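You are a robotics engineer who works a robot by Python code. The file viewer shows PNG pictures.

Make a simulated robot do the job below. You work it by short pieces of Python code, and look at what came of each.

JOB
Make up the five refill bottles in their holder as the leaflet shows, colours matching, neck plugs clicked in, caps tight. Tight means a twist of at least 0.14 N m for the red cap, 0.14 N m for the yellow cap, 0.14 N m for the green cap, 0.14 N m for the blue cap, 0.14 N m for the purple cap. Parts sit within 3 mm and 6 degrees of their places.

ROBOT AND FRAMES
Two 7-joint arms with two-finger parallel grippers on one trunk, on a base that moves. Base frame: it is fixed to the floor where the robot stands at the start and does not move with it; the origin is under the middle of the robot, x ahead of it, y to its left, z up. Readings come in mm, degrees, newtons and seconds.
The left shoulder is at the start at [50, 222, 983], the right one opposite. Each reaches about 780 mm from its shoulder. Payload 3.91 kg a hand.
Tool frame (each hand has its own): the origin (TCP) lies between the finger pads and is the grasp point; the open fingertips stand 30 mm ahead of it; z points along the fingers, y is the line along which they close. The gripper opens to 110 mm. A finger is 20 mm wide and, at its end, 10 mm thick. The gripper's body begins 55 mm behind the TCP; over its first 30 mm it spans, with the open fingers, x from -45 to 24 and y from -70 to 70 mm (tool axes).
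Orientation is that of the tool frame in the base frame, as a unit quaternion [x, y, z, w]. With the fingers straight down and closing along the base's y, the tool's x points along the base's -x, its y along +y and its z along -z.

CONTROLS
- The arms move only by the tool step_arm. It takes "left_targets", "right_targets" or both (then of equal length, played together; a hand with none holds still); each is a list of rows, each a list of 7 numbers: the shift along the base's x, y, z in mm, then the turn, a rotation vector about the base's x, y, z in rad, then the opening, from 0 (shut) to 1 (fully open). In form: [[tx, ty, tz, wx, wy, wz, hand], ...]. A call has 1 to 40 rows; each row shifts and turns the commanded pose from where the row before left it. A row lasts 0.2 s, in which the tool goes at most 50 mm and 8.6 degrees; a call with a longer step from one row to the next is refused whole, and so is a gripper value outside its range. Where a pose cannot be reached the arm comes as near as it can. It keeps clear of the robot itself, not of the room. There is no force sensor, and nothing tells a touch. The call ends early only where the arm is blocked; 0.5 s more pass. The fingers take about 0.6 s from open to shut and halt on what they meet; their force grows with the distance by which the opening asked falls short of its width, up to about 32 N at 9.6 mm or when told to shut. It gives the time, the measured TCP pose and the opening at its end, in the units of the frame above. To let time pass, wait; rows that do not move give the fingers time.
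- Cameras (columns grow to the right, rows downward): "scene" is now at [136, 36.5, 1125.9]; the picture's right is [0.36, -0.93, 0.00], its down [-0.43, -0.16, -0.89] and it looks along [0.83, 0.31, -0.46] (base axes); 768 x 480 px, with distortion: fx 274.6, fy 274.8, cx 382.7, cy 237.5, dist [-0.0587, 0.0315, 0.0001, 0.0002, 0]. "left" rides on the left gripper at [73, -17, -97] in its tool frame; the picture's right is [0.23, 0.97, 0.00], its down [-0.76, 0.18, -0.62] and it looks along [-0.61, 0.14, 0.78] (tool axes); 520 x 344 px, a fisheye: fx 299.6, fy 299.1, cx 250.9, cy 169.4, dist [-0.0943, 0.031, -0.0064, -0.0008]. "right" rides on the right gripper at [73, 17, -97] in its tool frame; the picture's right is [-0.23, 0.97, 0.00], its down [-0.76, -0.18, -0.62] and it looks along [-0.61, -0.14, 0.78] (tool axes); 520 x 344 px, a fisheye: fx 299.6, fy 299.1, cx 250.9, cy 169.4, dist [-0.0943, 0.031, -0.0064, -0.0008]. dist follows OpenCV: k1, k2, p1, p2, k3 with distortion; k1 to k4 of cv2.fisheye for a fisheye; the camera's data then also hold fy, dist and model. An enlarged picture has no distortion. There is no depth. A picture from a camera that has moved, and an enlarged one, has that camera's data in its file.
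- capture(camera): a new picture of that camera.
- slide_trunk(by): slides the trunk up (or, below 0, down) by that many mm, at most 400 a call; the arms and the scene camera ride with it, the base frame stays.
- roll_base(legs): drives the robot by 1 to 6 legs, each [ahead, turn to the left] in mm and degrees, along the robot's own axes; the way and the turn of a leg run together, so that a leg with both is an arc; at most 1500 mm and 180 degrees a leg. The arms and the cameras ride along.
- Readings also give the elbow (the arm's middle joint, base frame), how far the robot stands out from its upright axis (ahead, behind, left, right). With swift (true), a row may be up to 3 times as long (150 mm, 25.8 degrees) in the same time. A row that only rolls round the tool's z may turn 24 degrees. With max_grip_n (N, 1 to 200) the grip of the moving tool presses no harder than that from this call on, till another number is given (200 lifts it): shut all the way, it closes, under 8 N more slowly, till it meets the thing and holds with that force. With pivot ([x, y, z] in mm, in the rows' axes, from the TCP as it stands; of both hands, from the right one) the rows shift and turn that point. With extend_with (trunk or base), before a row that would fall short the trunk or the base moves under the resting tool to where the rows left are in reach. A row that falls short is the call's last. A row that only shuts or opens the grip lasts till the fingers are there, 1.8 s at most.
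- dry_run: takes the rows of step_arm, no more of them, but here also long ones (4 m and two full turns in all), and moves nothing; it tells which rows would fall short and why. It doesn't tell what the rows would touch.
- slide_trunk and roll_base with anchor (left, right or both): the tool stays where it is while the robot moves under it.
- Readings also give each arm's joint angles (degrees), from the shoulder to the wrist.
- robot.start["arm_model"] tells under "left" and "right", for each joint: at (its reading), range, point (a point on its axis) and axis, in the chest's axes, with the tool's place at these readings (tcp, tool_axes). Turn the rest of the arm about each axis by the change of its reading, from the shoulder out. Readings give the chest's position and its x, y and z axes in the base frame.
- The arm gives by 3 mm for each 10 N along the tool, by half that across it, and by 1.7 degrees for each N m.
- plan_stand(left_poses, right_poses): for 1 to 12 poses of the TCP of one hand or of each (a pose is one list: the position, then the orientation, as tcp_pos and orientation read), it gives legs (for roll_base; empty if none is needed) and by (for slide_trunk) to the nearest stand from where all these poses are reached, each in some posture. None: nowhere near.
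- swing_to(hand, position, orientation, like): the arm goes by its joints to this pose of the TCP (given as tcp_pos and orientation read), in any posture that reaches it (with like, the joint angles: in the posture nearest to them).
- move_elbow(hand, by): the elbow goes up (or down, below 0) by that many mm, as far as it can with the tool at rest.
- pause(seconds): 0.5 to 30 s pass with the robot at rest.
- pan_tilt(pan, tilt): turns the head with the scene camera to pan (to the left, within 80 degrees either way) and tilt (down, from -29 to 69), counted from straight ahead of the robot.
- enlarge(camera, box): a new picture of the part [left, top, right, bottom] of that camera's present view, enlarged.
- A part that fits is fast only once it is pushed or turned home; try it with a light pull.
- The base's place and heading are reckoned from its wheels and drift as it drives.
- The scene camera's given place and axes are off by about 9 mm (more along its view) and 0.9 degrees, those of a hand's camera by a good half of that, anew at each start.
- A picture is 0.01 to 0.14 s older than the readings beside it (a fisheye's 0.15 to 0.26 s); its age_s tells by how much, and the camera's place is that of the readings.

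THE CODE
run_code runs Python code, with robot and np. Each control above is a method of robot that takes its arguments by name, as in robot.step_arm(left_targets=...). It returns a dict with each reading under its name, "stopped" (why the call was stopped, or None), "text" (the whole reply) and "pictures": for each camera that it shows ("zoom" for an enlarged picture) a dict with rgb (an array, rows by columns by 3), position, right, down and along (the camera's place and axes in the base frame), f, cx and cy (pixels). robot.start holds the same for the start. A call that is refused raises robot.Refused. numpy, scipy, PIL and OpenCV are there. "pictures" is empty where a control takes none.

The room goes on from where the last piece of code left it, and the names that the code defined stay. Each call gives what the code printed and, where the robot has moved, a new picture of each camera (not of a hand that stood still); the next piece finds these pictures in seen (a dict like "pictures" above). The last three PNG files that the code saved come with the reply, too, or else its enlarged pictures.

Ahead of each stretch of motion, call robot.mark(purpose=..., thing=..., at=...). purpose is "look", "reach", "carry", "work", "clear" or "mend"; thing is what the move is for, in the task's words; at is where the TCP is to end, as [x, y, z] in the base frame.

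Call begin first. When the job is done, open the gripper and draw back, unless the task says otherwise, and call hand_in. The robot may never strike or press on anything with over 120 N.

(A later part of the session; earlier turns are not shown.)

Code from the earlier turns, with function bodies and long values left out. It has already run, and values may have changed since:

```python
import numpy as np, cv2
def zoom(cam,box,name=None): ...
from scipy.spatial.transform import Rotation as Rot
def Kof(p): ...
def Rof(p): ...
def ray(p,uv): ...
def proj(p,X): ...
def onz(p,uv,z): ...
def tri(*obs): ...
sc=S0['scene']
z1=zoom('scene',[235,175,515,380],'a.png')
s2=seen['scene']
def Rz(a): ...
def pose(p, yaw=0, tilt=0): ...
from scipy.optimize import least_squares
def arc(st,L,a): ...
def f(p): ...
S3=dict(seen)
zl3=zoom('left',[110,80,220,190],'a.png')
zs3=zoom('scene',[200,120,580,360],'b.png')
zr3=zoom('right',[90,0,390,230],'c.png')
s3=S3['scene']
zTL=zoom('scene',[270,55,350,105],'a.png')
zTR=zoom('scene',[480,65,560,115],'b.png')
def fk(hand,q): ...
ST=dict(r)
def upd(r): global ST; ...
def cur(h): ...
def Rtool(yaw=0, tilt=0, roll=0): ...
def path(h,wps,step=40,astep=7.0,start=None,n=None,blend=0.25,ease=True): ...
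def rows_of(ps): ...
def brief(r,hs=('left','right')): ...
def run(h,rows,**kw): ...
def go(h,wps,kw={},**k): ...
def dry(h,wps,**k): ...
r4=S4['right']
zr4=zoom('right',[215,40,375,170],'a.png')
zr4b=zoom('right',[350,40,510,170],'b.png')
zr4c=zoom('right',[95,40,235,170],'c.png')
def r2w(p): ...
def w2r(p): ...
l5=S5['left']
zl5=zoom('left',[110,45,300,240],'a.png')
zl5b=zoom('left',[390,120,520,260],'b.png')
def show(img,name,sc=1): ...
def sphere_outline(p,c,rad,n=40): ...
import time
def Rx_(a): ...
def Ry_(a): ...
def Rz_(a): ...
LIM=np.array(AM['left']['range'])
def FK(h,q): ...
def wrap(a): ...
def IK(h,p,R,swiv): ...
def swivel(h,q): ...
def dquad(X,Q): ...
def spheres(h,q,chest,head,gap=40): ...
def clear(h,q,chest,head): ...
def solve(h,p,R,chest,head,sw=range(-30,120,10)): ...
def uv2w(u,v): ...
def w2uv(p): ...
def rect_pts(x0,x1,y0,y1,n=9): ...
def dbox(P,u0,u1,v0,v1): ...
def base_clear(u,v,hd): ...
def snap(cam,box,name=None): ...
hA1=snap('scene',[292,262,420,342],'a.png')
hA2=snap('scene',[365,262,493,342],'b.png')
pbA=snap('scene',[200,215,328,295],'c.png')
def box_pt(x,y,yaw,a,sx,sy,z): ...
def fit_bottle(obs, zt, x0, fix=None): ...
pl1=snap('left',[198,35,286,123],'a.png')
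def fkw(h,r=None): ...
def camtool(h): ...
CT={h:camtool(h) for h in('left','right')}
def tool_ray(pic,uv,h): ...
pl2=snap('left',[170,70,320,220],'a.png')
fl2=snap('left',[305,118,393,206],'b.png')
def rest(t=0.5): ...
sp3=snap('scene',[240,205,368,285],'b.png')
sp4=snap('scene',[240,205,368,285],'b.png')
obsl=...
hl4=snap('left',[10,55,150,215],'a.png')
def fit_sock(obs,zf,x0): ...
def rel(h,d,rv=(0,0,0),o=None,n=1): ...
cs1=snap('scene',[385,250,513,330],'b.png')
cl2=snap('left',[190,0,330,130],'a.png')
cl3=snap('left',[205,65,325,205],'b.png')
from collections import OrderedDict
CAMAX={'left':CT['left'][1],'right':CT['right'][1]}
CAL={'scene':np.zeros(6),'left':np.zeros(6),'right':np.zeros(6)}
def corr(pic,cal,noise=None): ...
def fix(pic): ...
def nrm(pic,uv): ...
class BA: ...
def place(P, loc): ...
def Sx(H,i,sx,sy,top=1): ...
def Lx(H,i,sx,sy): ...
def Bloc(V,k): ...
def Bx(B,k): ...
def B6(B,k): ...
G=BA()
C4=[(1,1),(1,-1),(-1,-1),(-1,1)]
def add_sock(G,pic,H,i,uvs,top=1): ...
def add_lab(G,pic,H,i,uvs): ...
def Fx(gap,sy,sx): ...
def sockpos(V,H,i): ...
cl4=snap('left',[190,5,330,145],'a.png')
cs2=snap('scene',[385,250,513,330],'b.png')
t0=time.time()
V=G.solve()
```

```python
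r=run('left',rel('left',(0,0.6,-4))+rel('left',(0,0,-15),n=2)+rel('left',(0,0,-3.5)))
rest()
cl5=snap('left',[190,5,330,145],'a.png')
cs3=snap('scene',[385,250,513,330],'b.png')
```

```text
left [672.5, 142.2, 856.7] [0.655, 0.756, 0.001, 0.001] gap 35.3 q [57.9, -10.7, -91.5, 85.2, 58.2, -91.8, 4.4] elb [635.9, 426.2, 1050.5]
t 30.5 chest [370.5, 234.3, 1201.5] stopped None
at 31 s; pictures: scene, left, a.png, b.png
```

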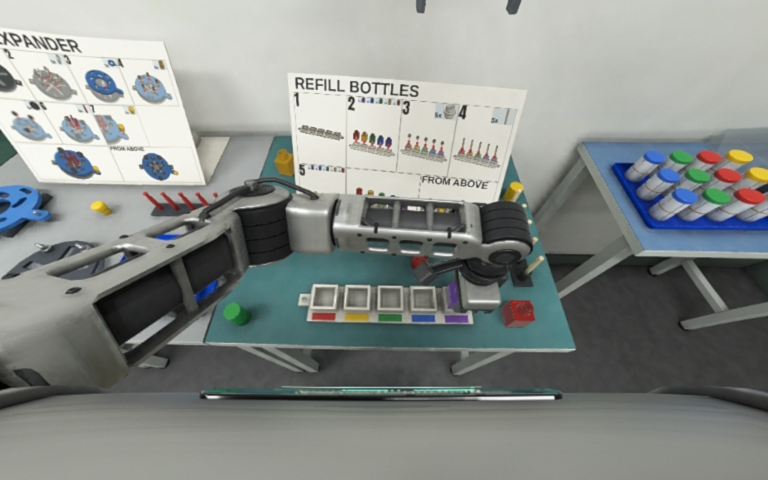

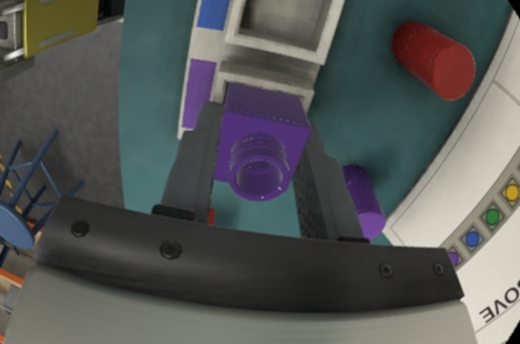

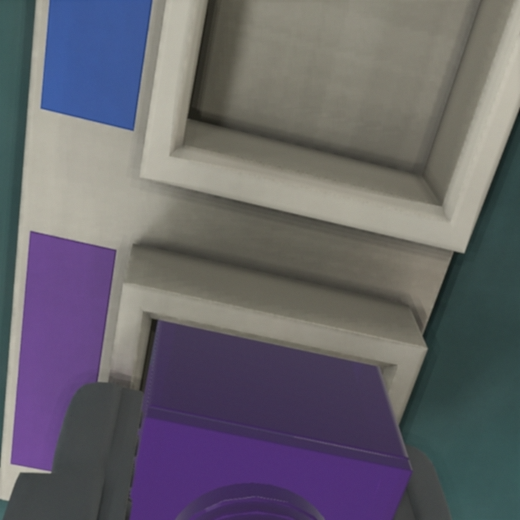

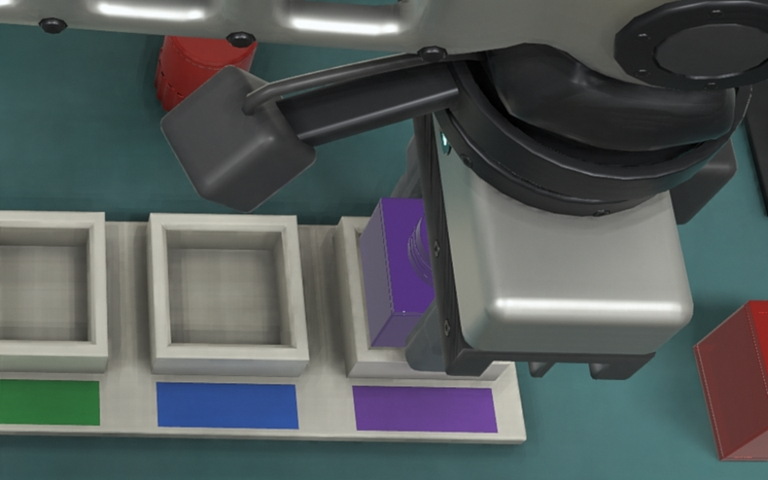

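```python
def jac(h,q):
    p,R,*_=FK(h,q); J=np.zeros((6,7))
    for i in range(7):
        q2=np.array(q,float); q2[i]+=1e-3; p2,R2,*_=FK(h,q2)
        dR=R2@R.T; J[:3,i]=(p2-p)/1e-3; J[3:,i]=np.array([dR[2,1]-dR[1,2],dR[0,2]-dR[2,0],dR[1,0]-dR[0,1]])/2/1e-3*300
    return J
def minnorm(h,q0,q1,n=30,Wt=None):
    p0,R0,*_=FK(h,q0); p1,R1,*_=FK(h,q1); q=np.array(q0,float); rv=Rot.from_matrix(R1@R0.T).as_rotvec()
    for t in np.linspace(0,1,n+1)[1:]:
        pt=p0+(p1-p0)*t; Rt=Rot.from_rotvec(rv*t).as_matrix()@R0
        for _ in range(2):
            p,R,*_=FK(h,q); e=np.r_[pt-p,Rot.from_matrix(Rt@R.T).as_rotvec()*300]
            q+=np.linalg.pinv(jac(h,q))@e
    return q
seq=[[-17.4,130.2,33.7,94.7,129.1,-96.1,25.0],[67.2,127.8,-56.5,122.1,109.8,-95.3,-108.2],[52.0,58.0,-62.3,116.6,70.1,-93.8,-28.2],[43.6,55.3,-66.9,111.0,61.0,-83.7,-28.4],[49.9,39.3,-71.3,104.5,58.9,-89.4,-27.2],[60.8,-9.2,-88.3,90.4,61.0,-96.2,6.7],[57.9,-10.7,-91.5,85.2,58.2,-91.8,4.4]]
for a,b in zip(seq[:-1],seq[1:]):
    q=minnorm('left',a,b); print(round(swivel('left',a)),'->',round(swivel('left',b)),'minnorm',round(swivel('left',q)),q,b)
a,b=[112.4,14.5,-67.1,93.0,-64.3,115.2,-91.1],[112.7,12.3,-94.0,48.8,-73.6,105.0,-141.6]
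q=minnorm('right',a,b); print(round(swivel('right',a)),'->',round(swivel('right',b)),'minnorm',round(swivel('right',q)),q,b)
```

```text
66 -> 85 minnorm 152 [  -3.1    56.87   62.16  122.1    79.55 -153.72 -102.65] [67.2, 127.8, -56.5, 122.1, 109.8, -95.3, -108.2]
85 -> 103 minnorm 103 [ 52.56  58.15 -62.99 116.6   70.31 -93.48 -28.08] [52.0, 58.0, -62.3, 116.6, 70.1, -93.8, -28.2]
103 -> 101 minnorm 101 [ 43.95  55.38 -67.34 111.    61.13 -83.51 -28.29] [43.6, 55.3, -66.9, 111.0, 61.0, -83.7, -28.4]
101 -> 109 minnorm 110 [ 48.95  39.04 -70.07 104.5   58.3  -90.09 -27.62] [49.9, 39.3, -71.3, 104.5, 58.9, -89.4, -27.2]
109 -> 115 minnorm 128 [  51.95  -10.04  -80.78   90.4    51.39 -103.72    1.6 ] [60.8, -9.2, -88.3, 90.4, 61.0, -96.2, 6.7]
115 -> 115 minnorm 115 [ 57.99 -10.7  -91.59  85.2   58.3  -91.72   4.45] [57.9, -10.7, -91.5, 85.2, 58.2, -91.8, 4.4]
94 -> 82 minnorm 98 [ 106.04   11.84  -77.87   48.8   -87.88  111.65 -140.46] [112.7, 12.3, -94.0, 48.8, -73.6, 105.0, -141.6]
at 31 s; pictures: none, as the robot has not moved
```

```python
for c in CAL: CAL[c]=V[c].copy()
ZT=800.4
def tag(p,c): p['cam']=c; return p
for p_ in (s3,zTL,zTR,zs3,s2,sc,z1): tag(p_,'scene')
for p_ in (zl3,zl5,zl5b,l5,S3['left']): tag(p_,'left')
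for p_ in (zr3,r4,zr4,zr4b,zr4c): tag(p_,'right')
F=fix
for n,uv in dict(FL=(205,344),FR=(575,349),BL=(274,135),leafBL=(299,224),leafBR=(486,244),blueFL=(631,250)).items(): print(n,onz(F(s3),uv,ZT))
print('TL',tri((F(zl5b),(405,464)),(F(zTL),(173,164))),tri((F(zl5b),(405,464)),(F(zr4b),(410,251))),tri((F(zTL),(173,164)),(F(zr4b),(410,251))))
print('TR',tri((F(zTR),(456,236)),(F(zr4c),(112,305))),tri((F(zTR),(456,236)),(F(zr3),(135,440))))
print('BL back',onz(F(zl3),(466,450),ZT),onz(F(zl5b),(420,81),ZT),'BR',onz(F(zr4c),(287,440),ZT))
print('yellow neck',tri((F(zl3),(349,279)),(F(zl5b),(266,193))), onz(F(zl3),(349,279),ZT+59.6))
print('yellow top',onz(F(zl3),[(304,276),(374,307),(405,251),(331,220)],ZT+44.8))
print('blue cap top',tri((F(zl3),(296,378)),(F(zl5b),(323,197))))
print('green neck',tri((F(zl5b),(299,272)),(F(zr4b),(103,318))), 'green corners',onz(F(zl3),[(184,358),(160,407)],ZT+44.8),onz(F(zl5b),[(272,277),(313,249)],ZT+44.8),onz(F(zl5b),[(234,246),(277,219),(243,226)],ZT))
print('plate corner',onz(F(zl5b),(195,216),ZT+3))
print('wall-floor',onz(F(s2),[(450,197),(540,188)],0))
ws=snap('scene',[150,95,330,200],'a.png')
```

```text
FL [518.47 581.62 800.4 ]
FR [620.88 -79.86 800.4 ]
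BL [1093.58  675.29  800.4 ]
leafBL [800.67 496.83 800.4 ]
leafBR [818.13  74.63 800.4 ]
blueFL [ 856.57 -246.4   800.4 ]
TL (array([ 951.84,  502.47, 1062.76]), array([0.28, 0.28])) (array([ 948.94,  506.84, 1066.41]), array([3.34, 3.34])) (array([ 949.54,  503.46, 1067.65]), array([4., 4.]))
TR (array([ 966.9 ,   80.25, 1064.14]), array([1.3, 1.3])) (array([ 973.54,   78.04, 1060.78]), array([1.27, 1.27]))
BL back [1094.5   673.87  800.4 ] [1086.85  675.11  800.4 ] BR [1196.13    1.67  800.4 ]
yellow neck (array([962.19, 582.41, 859.82]), array([0.49, 0.49])) [962.5  582.74 860.  ]
yellow top [[979.3  561.48 845.2 ]
 [983.99 597.68 845.2 ]
 [946.86 603.52 845.2 ]
 [943.74 566.67 845.2 ]]
blue cap top (array([1045.17,  570.5 ,  841.74]), array([0.38, 0.38]))
green neck (array([1081.63,  483.84,  856.59]), array([1.98, 1.98])) green corners [[1051.79  514.8   845.2 ]
 [1089.28  507.96  845.2 ]] [[1074.71  463.22  845.2 ]
 [1085.03  507.17  845.2 ]] [[1065.18  465.59  800.4 ]
 [1083.31  509.    800.4 ]
 [1053.42  495.84  800.4 ]]
plate corner [986.72 507.33 803.4 ]
wall-floor [[ 1232.06  -425.89     0.  ]
 [ 1314.97 -1028.5     -0.  ]]
at 31 s; pictures: a.png
```

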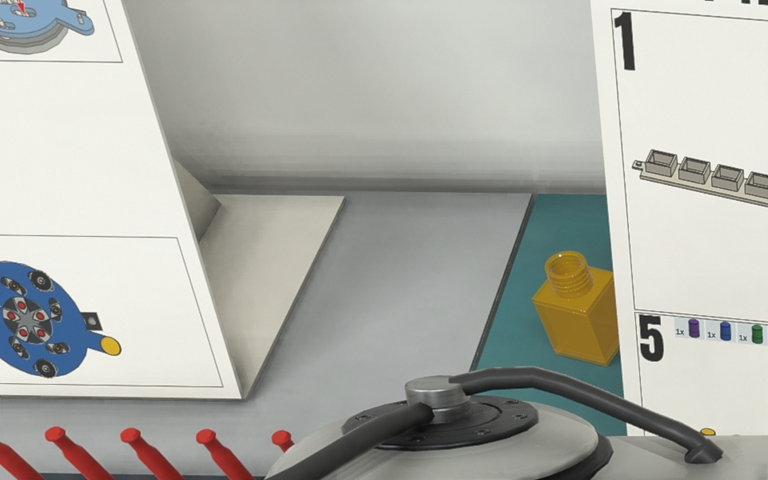

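```python
wk=snap('scene',[535,215,695,315],'a.png')
show(s2['rgb'][150:270,400:620],'b.png',4)
```

```text
at 31 s; pictures: a.png, b.png
```

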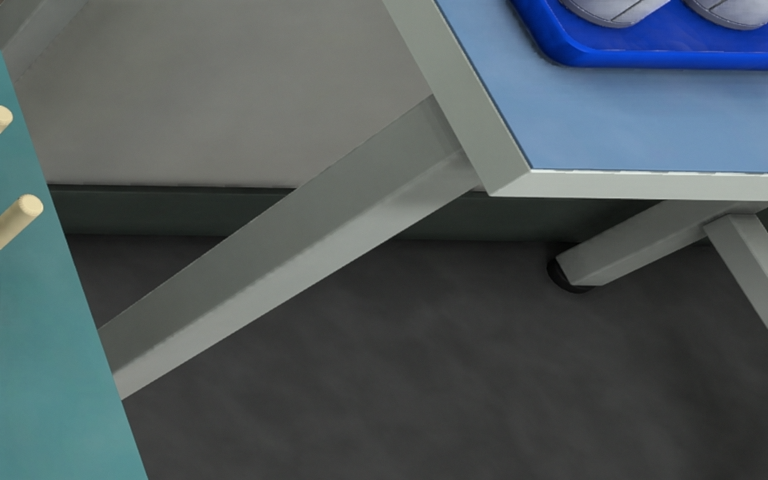

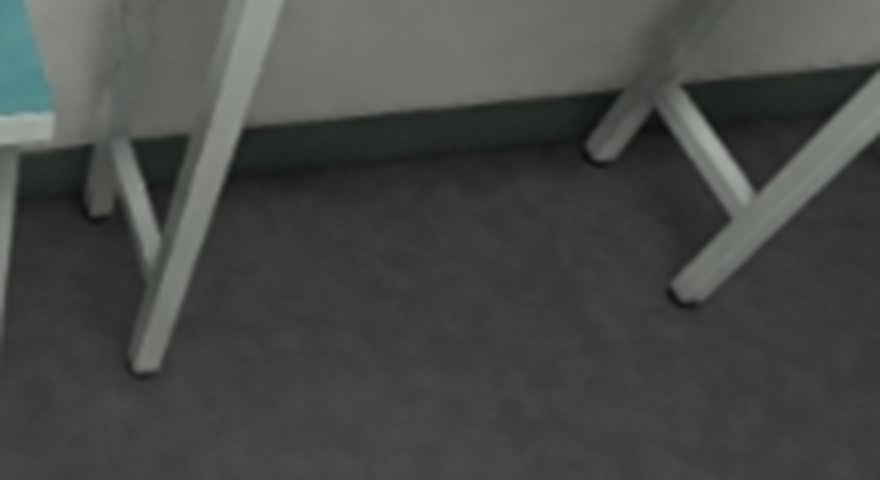

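```python
TH=np.radians(8.7); O_=np.array([569.7,250.8])
print([w2uv(X) for X in onz(F(wk),[(70,234),(220,237),(400,240),(540,242)],0)],'leg',w2uv(onz(F(wk),(572,270),0)))
print([w2uv(X) for X in onz(F(s2),[(400+250/4,150+173/4),(400+560/4,150+143/4),(400+40/4,150+197/4)],0)])
for n,X in dict(FL=(518.5,581.6),FR=(620.9,-79.9),BL=(1094,674.5),BR=(1196,1.7),blueBL=onz(F(s3),(577,142),ZT)).items(): print(n,w2uv(X))
print('green neck',onz(F(zl5b),(299,272),ZT+59.6),onz(F(zr4b),(103,318),ZT+59.6))
print('expander',[w2uv(X) for X in onz(F(ws),[(243,399),(345,197)],ZT)])
```

```text
[array([ 578.05, -887.99]), array([  576.88, -1058.27]), array([  576.25, -1262.51]), array([  576.18, -1421.32])] leg [  541.58 -1439.65]
[array([ 571.02, -856.89]), array([  561.73, -1386.41]), array([ 570.69, -516.85])]
FL [ -0.57 334.74]
FR [   0.59 -334.64]
BL [582.36 339.52]
BR [ 581.41 -340.97]
blueBL [ 570.95 -548.47]
green neck [1072.56  487.18  860.  ] [1081.76  483.49  860.  ]
expander [array([383.92, 471.65]), array([573.94, 469.07])]
at 31 s; pictures: none, as the robot has not moved
```

```python
LF=np.array([[801,497,ZT],[818,75,ZT],[967,80,1065],[951,503,1065.]])
EX=np.array([np.r_[uv2w(384,472),ZT],np.r_[uv2w(384,895),ZT],np.r_[uv2w(533,895),1065],np.r_[uv2w(533,470),1065]])
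STRUT=np.array([[810+(1000-810)*a+(930-810)*b*(1-a),286+7*a+5*b*(1-a),ZT+210*b*(1-a)] for a in np.linspace(0,1,12) for b in np.linspace(0,1,8)])
WALLU=590.
sF=F(s3)
OBJ={'redcap':[*onz(sF,(421,255),ZT+42)[:2],17,ZT+42],'purcap':[*onz(sF,(477,257),ZT+42)[:2],17,ZT+42],'grncap':[*onz(sF,(231,311),ZT+42)[:2],17,ZT+42],
 'yelcap':[*onz(sF,(517,187),ZT+42)[:2],17,ZT+42],'blucap':[1045,570.5,17,ZT+42],'yelbot':[963,582,25,ZT+60],'grnbot':[1073,487,25,ZT+60],'blubot':[1072,32,25,ZT+60],'redbot':[*onz(sF,(526,308),ZT+60)[:2],25,ZT+60]}
for i,uv in enumerate([(542,257),(536,239),(531,222),(525,206),(520,191)]): OBJ['wick%d'%i]=[*onz(sF,uv,ZT+85)[:2],10,ZT+90]
for i in range(5): OBJ['sock%d'%i]=[*sockpos(V,'HA',i)[:2],26,866 if i==4 else 824]
for i,uv in enumerate([(146,194),(220,196)]): OBJ['pin%d'%i]=[*onz(sF,uv,ZT+70)[:2],15,ZT+75]
print({k:np.round(v) for k,v in OBJ.items()})
def gaps(h,q,chest,head,gap=40,skip=()):
    X,r_=spheres(h,q,np.array(chest,float),head,gap); nf=len(X)-8
    U=(X[:,:2]-O_)@[np.cos(TH),np.sin(TH)]
    d={'leaf':(dquad(X,LF)-r_).min(),'exp':(dquad(X,EX)-r_).min(),'wall':(WALLU-U-r_).min(),'strut':(np.linalg.norm(X[:,None]-STRUT[None],axis=2).min(1)-r_).min(),'table':(X[:nf,2]-r_[:nf]-ZT).min()}
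    for n,(x,y,rad,zt) in OBJ.items():
        if n in skip: continue
        a=np.hypot(X[:,0]-x,X[:,1]-y)-rad; b=X[:,2]-zt
        d[n]=(np.where((a<0)&(b<0),np.maximum(a,b),np.hypot(np.maximum(a,0),np.maximum(b,0)))-r_).min()
    return d
def heading(): a=ST['chest axes'][0]; return np.degrees(np.arctan2(a[1],a[0]))
def track(h,q,pt,Rt,it=3):
    for _ in range(it):
        p,R,*_=FK(h,q); e=np.r_[pt-p,Rot.from_matrix(Rt@R.T).as_rotvec()*300]
        J=jac(h,q); q=q+J.T@np.linalg.solve(J@J.T+1e-3*np.eye(6),e)
    return q
def sim(h,ps,q0=None,chest=None,head=None,skip=(),verbose=True,thr=45):
    q=np.array(ST[h+'_joint angles'] if q0 is None else q0,float); chest=np.array(ST['chest position'] if chest is None else chest,float); head=heading() if head is None else head
    Cm=Rz_(np.radians(head)); worst={}; Q=[]; err=0
    for k,(a,b) in enumerate(zip(ps[:-1],ps[1:])):
        for t in(0.5,1):
            pt=Cm.T@(a[0]+(b[0]-a[0])*t-chest); Rt=Cm.T@(Rot.from_rotvec((b[1]*a[1].inv()).as_rotvec()*t)*a[1]).as_matrix()
            q=track(h,q,pt,Rt,2); Q.append(q); err=max(err,np.linalg.norm(FK(h,q)[0]-pt))
            for n,v in gaps(h,q,chest,head,110*b[2],skip).items():
                if v<worst.get(n,(1e9,))[0]: worst[n]=(round(v),k)
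    Q=np.array(Q); mg=np.minimum(Q-LIM[:,0],LIM[:,1]-Q).min(0)
    if verbose: print('rows',len(ps)-1,'end q',np.round(q),'swiv',round(swivel(h,q)),'margins',np.round(mg),'err',round(err,1),{n:v for n,v in worst.items() if v[0]<thr})
    return q,mg,worst,err
p,R=cur('left')
Ry_g=Rtool(-7,30); gy=np.array([963,582,ZT+29+26+0.]); zy=Ry_g.apply([0,0,1]); gy[:2]-=zy[:2]*20
pre=gy-zy*85
w=[(p+[0,0,60],None,0.55),([680,330,960],Rtool(-55,5),0.6),([770,590,965],Rtool(-12,25),0.62),(pre,Ry_g,0.62)]
ps=path('left',w+[(gy,)]); sim('left',ps,skip=('yelbot','sock4')); print(gy,pre)
dry('left',w+[(gy,)])
```

```text
{'redcap': array([744., 217.,  17., 842.]), 'purcap': array([757., 107.,  17., 842.]), 'grncap': array([575., 536.,  17., 842.]), 'yelcap': array([961.,  11.,  17., 842.]), 'blucap': array([1045.,  570.,   17.,  842.]), 'yelbot': array([963., 582.,  25., 860.]), 'grnbot': array([1073.,  487.,   25.,  860.]), 'blubot': array([1072.,   32.,   25.,  860.]), 'redbot': array([660.,  30.,  25., 860.]), 'wick0': array([751.,   3.,  10., 890.]), 'wick1': array([789.,   9.,  10., 890.]), 'wick2': array([828.,  14.,  10., 890.]), 'wick3': array([867.,  21.,  10., 890.]), 'wick4': array([906.,  27.,  10., 890.]), 'sock0': array([636., 386.,  26., 824.]), 'sock1': array([645., 325.,  26., 824.]), 'sock2': array([655., 263.,  26., 824.]), 'sock3': array([664., 202.,  26., 824.]), 'sock4': array([673., 141.,  26., 866.]), 'pin0': array([778., 822.,  15., 875.]), 'pin1': array([799., 657.,  15., 875.])}
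rows 21 end q [ 55.  32. -59.  61.  56. -54.   7.] swiv 114 margins [107.  12.  56.  18.  97.  12. 147.] err 0.0 {'leaf': (9, 18), 'sock3': (31, 0), 'pin1': (44, 20)}
[953.07 583.22 855.4 ] [910.89 588.4  929.01]
every row is in reach
at 31 s; pictures: scene
```

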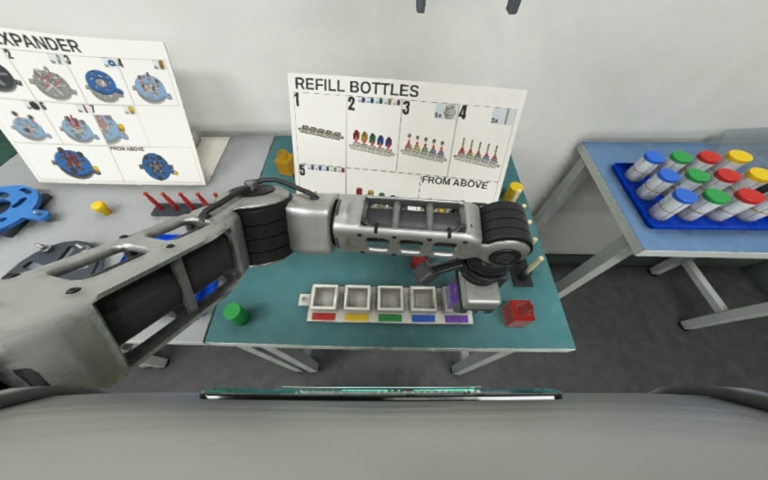

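```python
p4=np.array([737.6,450.3,846.5]); R4_=Rtool(-78)
print([R4_.inv().apply(X-p4) for X in onz(F(sp4),[(250,268),(405,263)],901.5)])
pre=gy-zy*85+[0,16,0]
w=[(p+[0,0,60],None,0.55),([680,330,960],Rtool(-55,5),0.6),([770,605,965],Rtool(-12,25),0.62),(pre,Ry_g,0.62)]
def fixopen(rows,o0):
    # avoid opening changes under 3 mm per row: go to the final opening in one step
    out=[list(r) for r in rows]; last=o0
    for i,r_ in enumerate(out):
        if abs(r_[6]-last)*110>=4: last=r_[6]
        r_[6]=last
    return out
sim('left',path('left',w+[(gy+[0,4,0],)]),skip=('yelbot','sock4'))
robot.mark(purpose='clear',thing='purple bottle',at=list(map(float,p+[0,0,60])))
r=run('left',rel('left',(0,0,0),o=0.62))
robot.mark(purpose='reach',thing='yellow bottle',at=list(map(float,gy)))
w=[(p+[0,0,60],None,0.62),([680,330,960],Rtool(-55,5)),([770,605,965],Rtool(-12,25)),(pre,Ry_g)]
r=go('left',w,step=45); rest()
yl1=snap('left',[170,0,330,160],'a.png')
ys1=snap('scene',[220,110,348,190],'b.png')
```

```text
[array([ 23.35, -53.81, -55.  ]), array([-21.86, -54.02, -55.  ])]
rows 21 end q [ 55.  32. -59.  60.  57. -54.   6.] swiv 114 margins [107.  12.  56.  18.  96.  12. 147.] err 0.0 {'leaf': (19, 19), 'sock3': (32, 0), 'pin1': (41, 20)}
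left [674.2, 141.6, 856.7] [0.655, 0.756, 0.001, 0.001] gap 68.5 q [57.8, -10.6, -91.6, 85.1, 58.1, -91.7, 4.4] elb [636.9, 428.1, 1047.9]
t 31.6 chest [370.7, 234.2, 1201.4] stopped None
left [909.9, 603.2, 929.3] [0.061, 0.964, -0.017, 0.257] gap 68.5 q [57.9, 46.4, -60.7, 81.0, 61.4, -61.9, 13.5] elb [538.7, 693.5, 1097.9]
t 35.7 chest [371.4, 235.0, 1204.5] stopped None
at 36 s; pictures: scene, left, a.png, b.png
```

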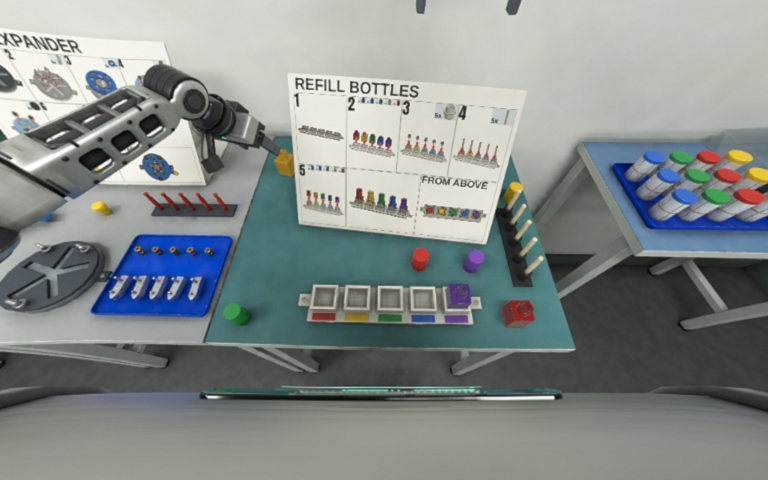

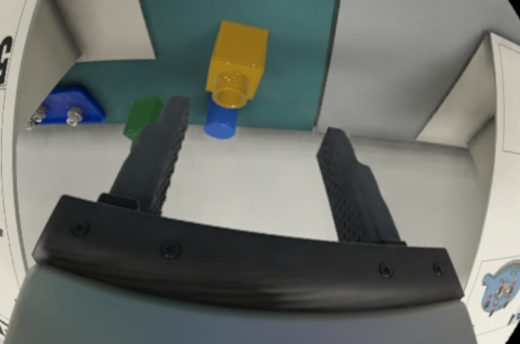

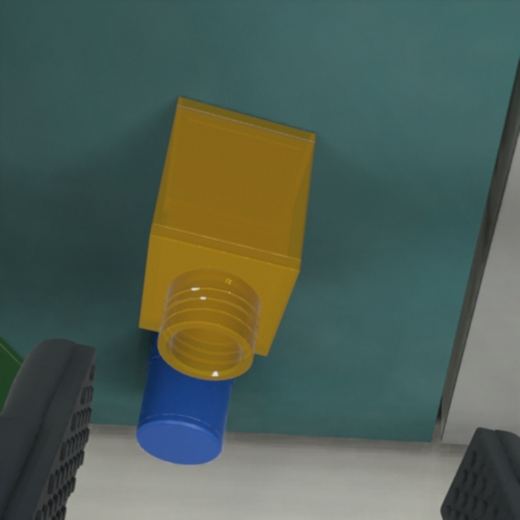

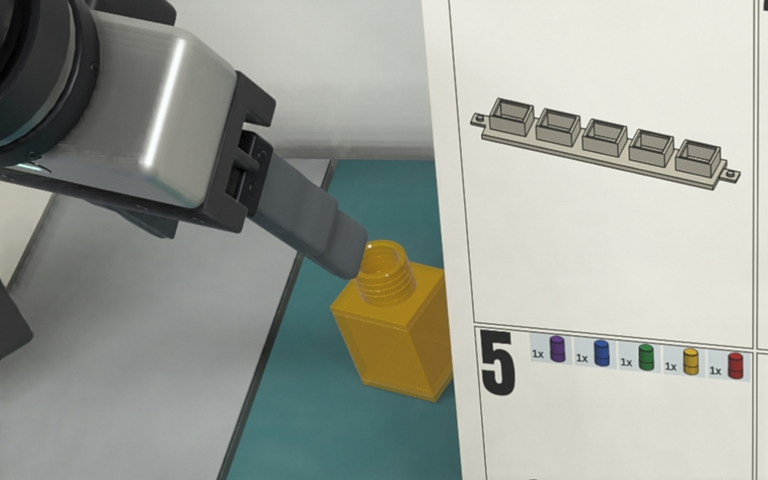

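```python
G.par('yb',[963,582,-7],50)
for k,uv in [((-1,-1,0),(179,96)),((-1,1,0),(316,132)),((-1,-1,1),(150,233)),((-1,1,1),(300,269)),((1,-1,1),(139,327)),((1,1,1),(267,355)),('neck',(205,351))]: G.add(yl1,Bx('yb',k),uv)
for k,uv in [((-1,1,1),(331,306)),((-1,-1,1),(406,327)),((-1,1,0),(363,385)),((-1,-1,0),(437,402)),('neck',(381,258))]: G.add(ys1,Bx('yb',k),uv)
for k,uv in [((1,-1,1),(304,276)),((1,1,1),(374,307)),((-1,1,0),(416,210)),((-1,-1,0),(350,177)),('neck',(349,279))]: G.add(zl3,Bx('yb',k),uv)
V=G.solve()
for c in CAL: CAL[c]=V[c].copy()
yl2=snap('left',[15,65,115,165],'a.png')
yl3=snap('left',[105,75,195,165],'b.png')
yl4=snap('left',[5,0,165,160],'c.png')
```

```text
scene [  1.86  -3.64 -21.41   0.04   0.06  -0.21] +- [2.23 2.37 1.75 0.23 0.2  0.13]
left [-2.91 -0.08  0.01  0.05 -0.12  0.19] +- [0.43 0.56 1.39 0.15 0.14 0.13]
right [-0.  0. -0. -0. -0. -0.] +- [3.   3.   4.   0.35 0.35 0.35]
hd [ 61.91  47.34  17.39 -40.07 -26.16  43.91] +- [0.18 0.18 0.42 0.22 0.21 0.25]
bd [35.99 44.88 59.83] +- [0.18 0.38 0.47]
zt [800.29] +- [1.46]
HA [654.46 263.51 806.39   8.51] +- [0.57 0.87 1.4  0.12]
pb1 [696.17 536.75  18.73] +- [0.79 0.92 0.3 ]
pb2 [735.1  455.69  12.13] +- [0.69 0.97 0.32]
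held [673.02 149.8  841.7    0.02  -0.09   9.14] +- [0.71 1.05 1.59 0.36 0.34 0.39]
fing [0.65 9.61] +- [0.43 0.32]
held2 [672.88 140.28 828.21   0.11  -0.23   8.27] +- [0.75 1.08 1.71 0.42 0.39 0.53]
yb [962.12 581.44  -8.3 ] +- [1.74 0.83 0.57]
rms 0.6791010896782174 [('(79, 431)', np.float64(4.1)), ('(403, 260)', np.float64(2.2)), ('(381, 258)', np.float64(1.5)), ('(272, 287)', np.float64(1.5)), ('(266, 279)', np.float64(1.4)), ('(328, 473)', np.float64(1.2))]
at 36 s; pictures: a.png, b.png, c.png
```

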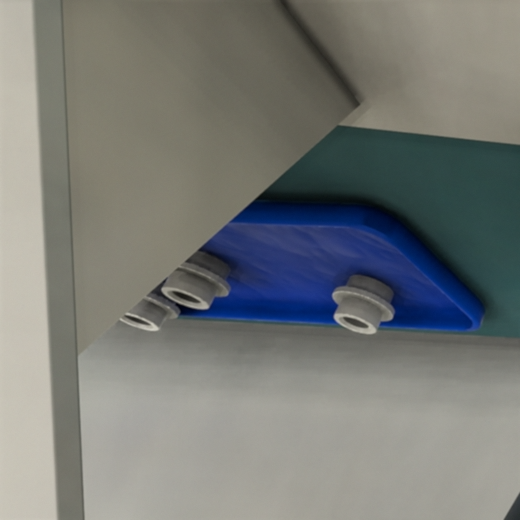

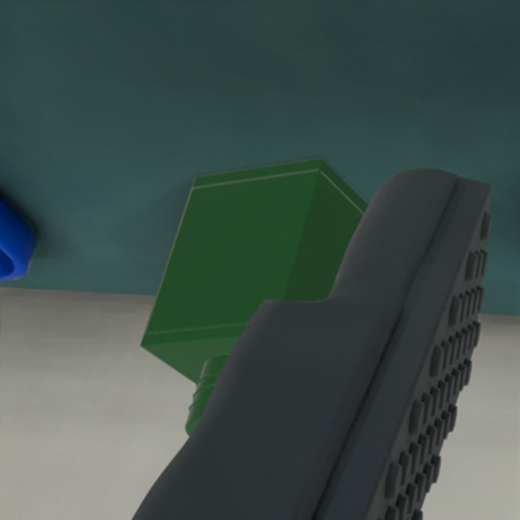

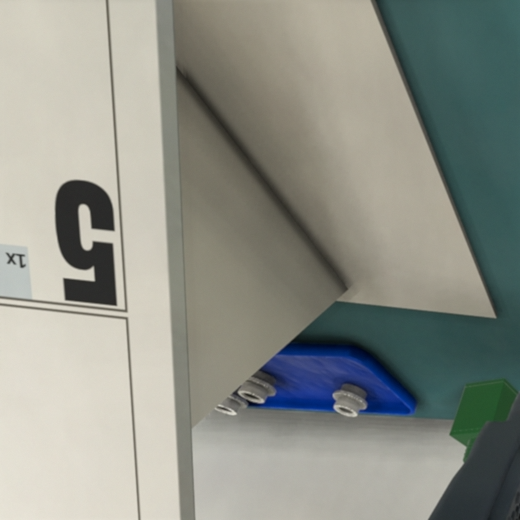

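```python
def tcp_of(pic,G=None):
    h=pic['cam']; k='n_'+h+str(np.round(pic['position'],1))
    nz=G.V[k] if G is not None and k in G.V else None
    pos,Rc=corr(pic,np.zeros(6),nz); R=Rot.from_matrix(Rc@CAMAX[h].T)
    return pos-R.apply(CT[h][0]),R
print('strut',onz(F(yl4),[(347,288),(178,68),(496,317)],ZT+3))
print('green',fit_bottle([(F(yl3),(-1,-1,0),(195,178)),(F(yl3),(-1,1,0),(324,159)),(F(yl3),(-1,-1,1),(141,345)),(F(zl5b),'neck',(299,272)),(F(zl5b),(-1,-1,0),(234,246)),(F(zl5b),(1,1,0),(277,219))],ZT,[1073,487,22,36,45,60],fix=(36,44.9,59.8)))
print('plug5',tri((F(yl2),(356,322)),(F(zl5b),(211,315))),tri((F(yl2),(356,322)),(F(zr4),(369,272))),'plug4',tri((F(yl2),(186,297)),(F(zr4),(251,277))))
Ry_g=Rtool(V['yb'][2],30); zy=Ry_g.apply([0,0,1]); gy=np.r_[V['yb'][:2]-zy[:2]*20,855]
st=tcp_of(yl1,G); print(st[0],cur('left')[0],(st[1]*cur('left')[1].inv()).as_rotvec(degrees=True))
ps=path('left',[(gy-zy*38+[0,5,0],Ry_g),(gy,)],start=st,step=30); sim('left',ps,skip=('yelbot',))
r=run('left',rows_of(ps)); rest()
yl5=snap('left',[175,40,345,210],'a.png')
```

```text
strut [[982.94 421.87 803.4 ]
 [888.42 418.24 803.4 ]
 [989.6  504.54 803.4 ]]
green (array([1073.46,  486.86,   26.84,   36.  ,   45.  ,   60.  ]), np.float64(4.170243585949126))
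plug5 (array([1052.58,  395.33,  844.1 ]), array([0.02, 0.02])) (array([1093.1 ,  365.  ,  824.37]), array([1.52, 1.52])) plug4 (array([1091.11,  292.98,  824.15]), array([1.52, 1.52]))
[909.42 603.15 929.23] [910.2 603.2 928.8] [0.14 0.03 0.16]
rows 5 end q [ 56.  33. -63.  60.  60. -52.   6.] swiv 110 margins [112.  56.  84.  58. 103.  54. 158.] err 0.0 {'leaf': (15, 2), 'pin1': (42, 4)}
left [951.5, 583.1, 853.4] [0.068, 0.963, -0.018, 0.26] gap 68.5 q [55.9, 33.2, -62.4, 60.5, 59.2, -52.2, 5.8] elb [575.2, 641.3, 1066.6]
t 37.5 chest [371.3, 235.1, 1204.5] stopped None
at 38 s; pictures: scene, left, a.png
```

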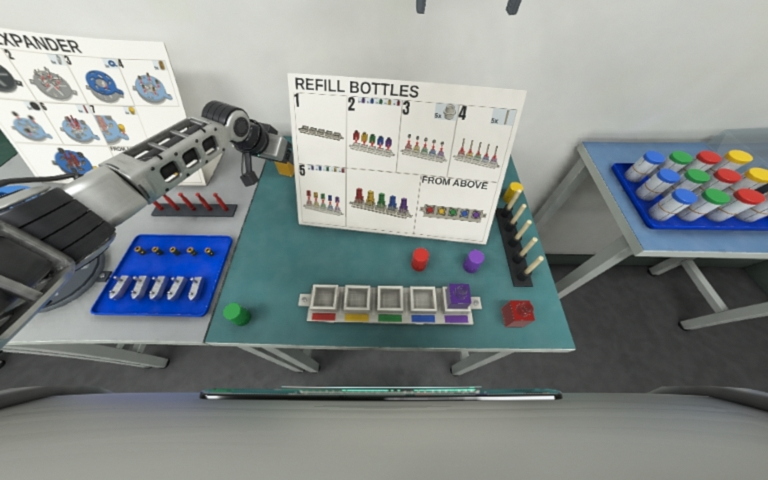

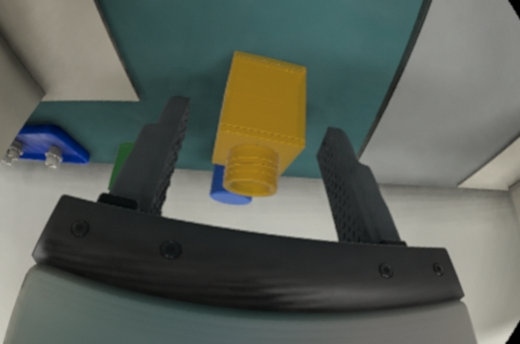

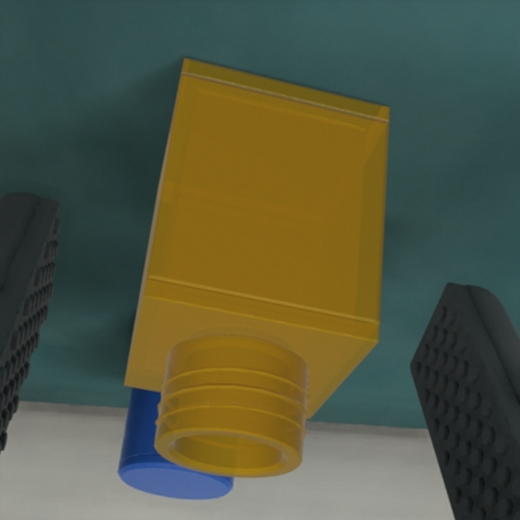

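```python
STRUT=np.array([[x0+(x1-x0)*a+(xt-x0)*b*(1-a),y0+7*a+5*b*(1-a),ZT+200*b*(1-a)] for x0,x1,xt,y0 in[(806,990,918,415),(816,1001,928,158)] for a in np.linspace(0,1,12) for b in np.linspace(0,1,8)])
def spheres(h,q,chest,head,gap=40):
    p,R,S,E,W,R3,R4=FK(h,q); s=1 if h=='left' else -1
    t=np.linspace(0,1,14)[:,None]
    X=[S+(E-S)*t,E+(W-E)*t,W+(p-100*R[:,2]-W)*t]; r_=[np.full(14,58.),np.r_[58,55,52,48,np.full(10,44.)],np.r_[46,45,43,41,np.full(10,38.)]]
    loc=[[x,y,z] for x in(-8,8) for y in(-44,-22,0,22,44) for z in(-67,-85)]+[[-29,0,-70],[-29,0,-90]]
    X.append(p+np.array(loc)@R.T); r_.append(np.full(len(loc),17.))
    X.append(p+np.array([[82,-19*s,-107]])@R.T); r_.append([28.])
    loc=[[0,sg*(gap/2+7),z] for sg in(-1,1) for z in(-40,-20,0,18)]
    X.append(p+np.array(loc)@R.T); r_.append(np.full(len(loc),12.))
    X=np.vstack(X)@Rz_(np.radians(head)).T+chest
    return X,np.concatenate(r_)
for k,uv in [((-1,-1,0),(185,58)),((-1,1,0),(390,107)),((-1,-1,1),(144,294)),((-1,1,1),(378,339)),((1,-1,1),(124,386)),('neck',(228,452))]: G.add(yl5,Bx('yb',k),uv)
V=G.solve(False); print(V['yb'],V['zt'],V['left'])
st=tcp_of(yl5,G); print(st[0]-gy, st[1].inv().apply(np.r_[V['yb'][:2],ZT+37]-st[0]))
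yl6=snap('left',[0,110,100,210],'a.png')
Rp=Rtool(V['HA'][3],30); zp=Rp.apply([0,0,1]); s1_=sockpos(V,'HA',1); gp=s1_+[-zp[0]*20,-zp[1]*20,54.5]
w=[(gy+[-8,4,30],),([860,600,935],),([735,560,935],Rtool(0,30)),(gp+[5,40,60],Rp),(gp+[0,0,24],)]
sim('left',path('left',w+[(gp,)]),skip=('yelbot','sock1')); dry('left',w+[(gp,)]); print(gp,w2r(gp+Rp.apply([82,-19,-107])))
```

```text
[961.28 582.21  -8.35] [801.38] [-3.11  0.03 -0.72  0.06 -0.04  0.19]
[-1.08  1.55 -0.17] [-0.22 -0.81 20.27]
rows 16 end q [  32.   25.  -86.  130.    3. -105.   87.] swiv 135 margins [ 98.  47.  61.   1. 104.   4.  85.] err 0.0 {'leaf': (26, 1), 'sock0': (10, 15), 'sock2': (10, 15), 'pin1': (38, 5)}
every row is in reach
[635.26 323.7  861.62] [150.04  27.2  913.28]
at 38 s; pictures: scene, a.png
```

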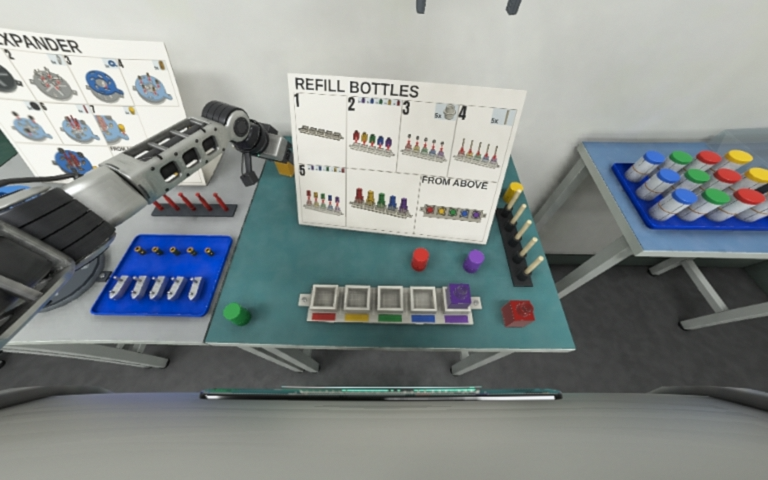

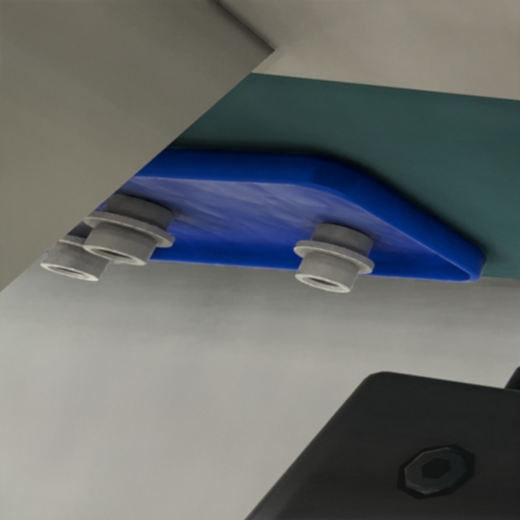

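```python
Rp=Rtool(V['HA'][3]-90,30); zp=Rp.apply([0,0,1]); gp=s1_+[-zp[0]*20.3,-zp[1]*20.3,53.6]
w=[(gy+[-8,6,30],),([860,604,935],),([745,565,935],Rtool(-25,30)),(gp+[5,40,55],Rp),(gp+[0,0,24],)]
sim('left',path('left',w+[(gp,)]),skip=('yelbot','sock1')); dry('left',w+[(gp,)]); print(gp)
```

```text
rows 18 end q [ 40.  46. -76. 125.  59. -61. -19.] swiv 110 margins [106.  57.  71.  13.  93.  51. 151.] err 0.0 {'leaf': (28, 1), 'sock0': (39, 17), 'sock2': (42, 17), 'pin1': (40, 5)}
every row is in reach
[643.64 335.22 860.72]
at 38 s; pictures: scene
```

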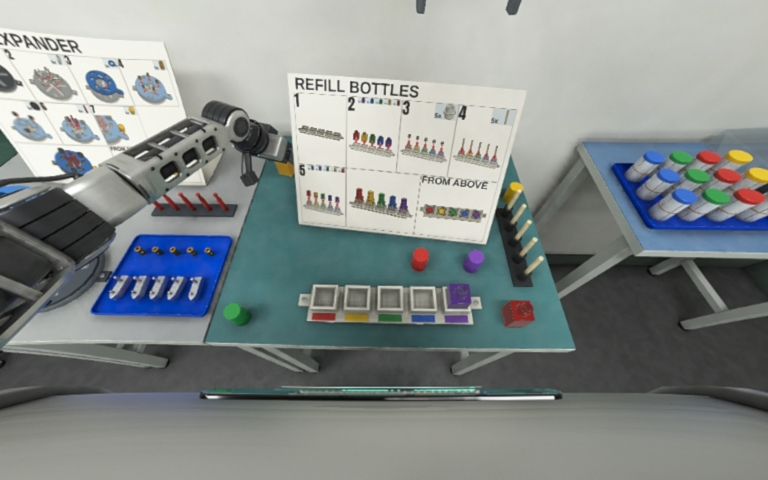

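```python
r=run('left',rel('left',(0,0,0),o=0.0))
robot.mark(purpose='carry',thing='yellow bottle',at=list(map(float,gp)))
r=go('left',w,step=45); rest()
del OBJ['yelbot']
yl7=snap('left',[170,0,350,210],'a.png')
ys7=snap('scene',[310,255,438,335],'b.png')
```

```text
left [951.5, 583.1, 853.9] [0.068, 0.963, -0.018, 0.26] gap 35.5 q [55.9, 33.3, -62.4, 60.6, 59.1, -52.2, 5.9] elb [576.3, 642.4, 1065.3]
t 39.8 chest [371.4, 235.0, 1204.5] stopped None
left [644.6, 335.2, 883.6] [0.63, 0.732, -0.169, 0.195] gap 35.5 q [43.8, 46.8, -75.4, 128.2, 61.6, -63.5, -16.2] elb [502.5, 690.1, 1047.4]
t 43.6 chest [371.3, 233.5, 1201.0] stopped None
at 44 s; pictures: scene, left, a.png, b.png
```

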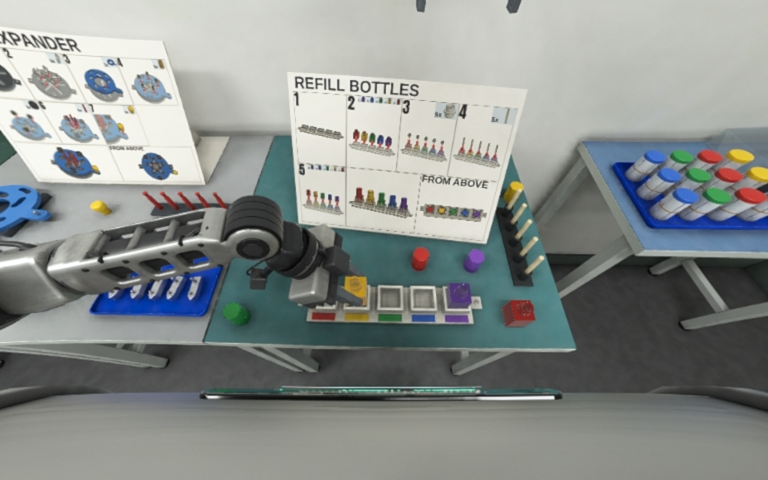

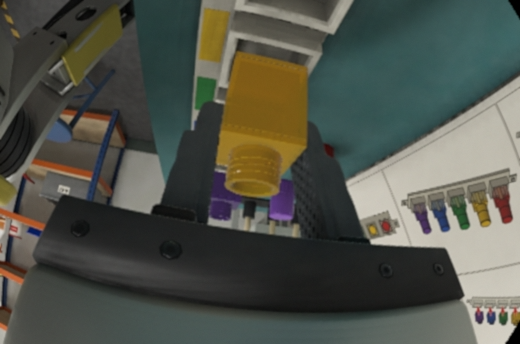

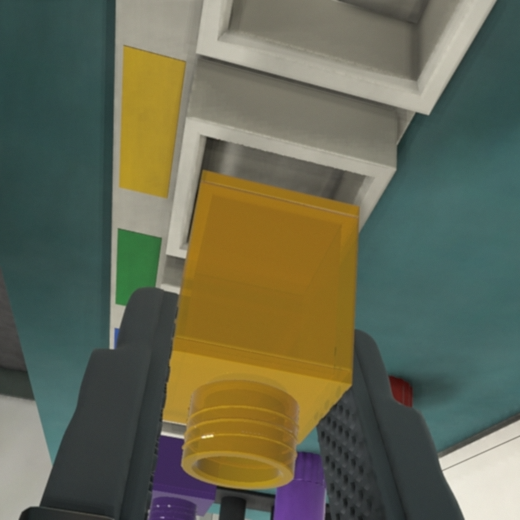

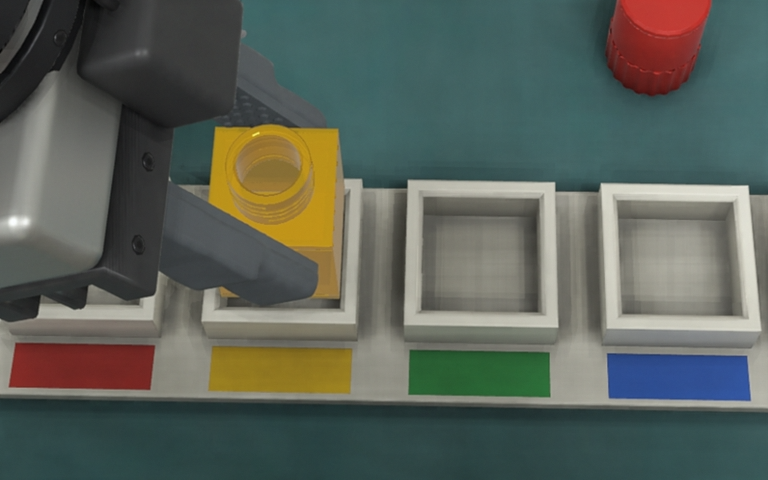

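```python
add_sock(G,yl7,'HA',0,[None,(429,115),(196,53),None]); add_sock(G,yl7,'HA',1,[(396,168),None,(166,255),(186,117)]); add_lab(G,yl7,'HA',1,[(185,61),(168,198),(119,187),(124,44)]); add_lab(G,yl7,'HA',2,[(161,238),None,None,(117,228)])
add_sock(G,ys7,'HA',2,[(407,180),(555,182),(558,327),(403,325)]); add_sock(G,ys7,'HA',1,[None,(362,179),(357,324),(201,321)]); add_lab(G,ys7,'HA',1,[(212,346),(352,348),(351,393),(208,390)])
G.par('held3',[645,325,830,0,0,8.5],[50,50,50,2,2,10])
for k,uv in [((-1,1,0),(203,170)),((1,1,0),(359,206)),((-1,1,1),(172,348)),((1,1,1),(353,383)),('neck',(238,469))]: G.add(yl7,B6('held3',k),uv)
for k,uv in [((1,1,1),(215,127)),((1,-1,1),(338,129)),((-1,-1,1),(332,247)),((-1,-1,0),(339,299)),((-1,1,0),(220,297)),('neck',(267,163))]: G.add(ys7,B6('held3',k),uv)
V=G.solve()
print('delta',sockpos(V,'HA',1)-V['held3'][:3],V['HA'][3]-V['held3'][5])
```

```text
scene [  1.39  -3.29 -21.81   0.1    0.06  -0.23] +- [2.1  2.07 1.58 0.2  0.19 0.12]
left [-3.13 -0.14 -0.09  0.04 -0.04  0.2 ] +- [0.39 0.51 1.09 0.13 0.12 0.12]
right [ 0. -0. -0.  0.  0.  0.] +- [3.   3.   4.   0.35 0.35 0.35]
hd [ 61.92  47.33  17.72 -40.   -26.11  43.97] +- [0.17 0.17 0.33 0.2  0.19 0.23]
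bd [35.95 44.8  60.01] +- [0.15 0.3  0.37]
zt [800.82] +- [1.11]
HA [654.54 263.84 806.39   8.52] +- [0.51 0.77 1.02 0.12]
pb1 [696.11 536.97  18.75] +- [0.72 0.84 0.3 ]
pb2 [734.96 456.14  12.13] +- [0.63 0.85 0.32]
held [673.12 150.13 841.9   -0.01  -0.19   9.18] +- [0.67 0.96 1.28 0.36 0.33 0.39]
fing [0.67 9.65] +- [0.37 0.31]
held2 [672.95 140.67 828.48   0.13  -0.29   8.3 ] +- [0.71 0.98 1.43 0.41 0.38 0.53]
yb [961.89 582.22  -8.36] +- [1.29 0.66 0.42]
held3 [645.14 324.39 831.13  -0.14   0.33   8.48] +- [0.59 0.87 1.05 0.55 0.4  0.6 ]
rms 0.6450890860481308 [('(79, 431)', np.float64(4.1)), ('(403, 260)', np.float64(2.2)), ('(268, 402)', np.float64(1.7)), ('(272, 287)', np.float64(1.5)), ('(381, 258)', np.float64(1.5)), ('(266, 279)', np.float64(1.4))]
delta [  0.22   0.69 -24.74] 0.03700795573480242
at 44 s; pictures: none, as the robot has not moved
```

```python
for c in CAL: CAL[c]=V[c].copy()
ZT=800.8
r=run('left',rel('left',(0.2,0.65,-6))+rel('left',(0,0,-16),n=2)+rel('left',(0,0,-3.2))); rest()
yl8=snap('left',[170,0,350,210],'a.png'); ys8=snap('scene',[310,255,438,335],'b.png')
OBJ['sock1'][3]=866
def neckpose(c,yaw,t):
    R=Rtool(yaw,t); a=np.radians(t); off=30*np.sin(a)-10*np.cos(a)+2.5; d=np.array([np.cos(np.radians(yaw)),np.sin(np.radians(yaw))])
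    return np.r_[np.array(c[:2])-d*off,ZT+44.8+2+30*np.cos(a)+10*np.sin(a)],R
c0=np.array(ST['chest position']); out=[]
for hd in(-25,-35,-45,-55):
  for yaw in(-60,-45,-30):
    for t in(30,38,46):
      p,R=neckpose((1073.5,487),yaw,t)
      for sw in(70,90,110):
        Cm=Rz_(np.radians(hd+9.4))
        for q in IK('left',Cm.T@(p-c0),Cm.T@R.as_matrix(),sw):
            if q[5]>0: continue
            d=gaps('left',q,c0,hd+9.4,55,('grnbot',)); n=min(d,key=d.get)
            out.append((d[n],n,hd,yaw,t,sw,np.round(q),round(d['leaf']),round(d['wall']),round(d['blucap'])))
for hd in(-25,-35,-45,-55):
    for a in sorted([o for o in out if o[2]==hd],key=lambda a:-a[0])[:4]: print(round(a[0]),*a[1:])
```

```text
left [644.9, 335.1, 859.8] [0.631, 0.731, -0.171, 0.196] gap 35.5 q [41.5, 46.6, -76.7, 125.1, 59.8, -60.5, -18.7] elb [497.5, 684.7, 1042.0]
t 45.2 chest [370.8, 233.5, 1201.1] stopped None
19 wall -25 -45 46 70 [  70.   56. -100.   50.  149.  -34.  -72.] 48 19 44
19 wall -25 -45 46 110 [ 44.  51. -42.  50. 101. -48. -57.] 47 19 44
19 wall -25 -45 46 90 [ 56.  55. -70.  50. 123. -40. -62.] 48 19 44
18 wall -25 -45 38 70 [  75.   53. -103.   48.  136.  -38.  -59.] 31 18 48
19 wall -35 -45 46 90 [ 29.  69. -42.  61. 119. -38. -59.] 49 19 44
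19 wall -35 -45 46 70 [ 56.  73. -85.  61. 146. -31. -72.] 49 19 44
19 wall -35 -45 46 110 [ 18.  60. -14.  61.  98. -48. -54.] 48 19 44
18 wall -35 -45 38 90 [ 39.  68. -51.  60. 109. -44. -48.] 34 18 48
19 wall -45 -45 46 90 [-20.  70.   8.  67. 118. -39. -60.] 49 19 44
19 wall -45 -45 46 70 [-19.  81.  -9.  67. 146. -31. -73.] 48 19 44
19 wall -45 -45 46 110 [-13.  60.  19.  67.  98. -50. -56.] 46 19 44
18 wall -45 -45 38 90 [-12.  73.   1.  66. 108. -44. -49.] 33 18 48
19 wall -55 -45 46 90 [-49.  61.  40.  69. 120. -42. -64.] 46 19 44
19 wall -55 -45 46 70 [ 114.  110. -142.   69.  146.  -33.  -77.] 46 19 44
19 wall -55 -45 46 70 [-66.  70.  38.  69. 146. -33. -77.] 46 19 44
19 wall -55 -45 46 90 [ 131.  119. -140.   69.  120.  -42.  -64.] 46 19 44
at 46 s; pictures: scene, left, a.png, b.png
```

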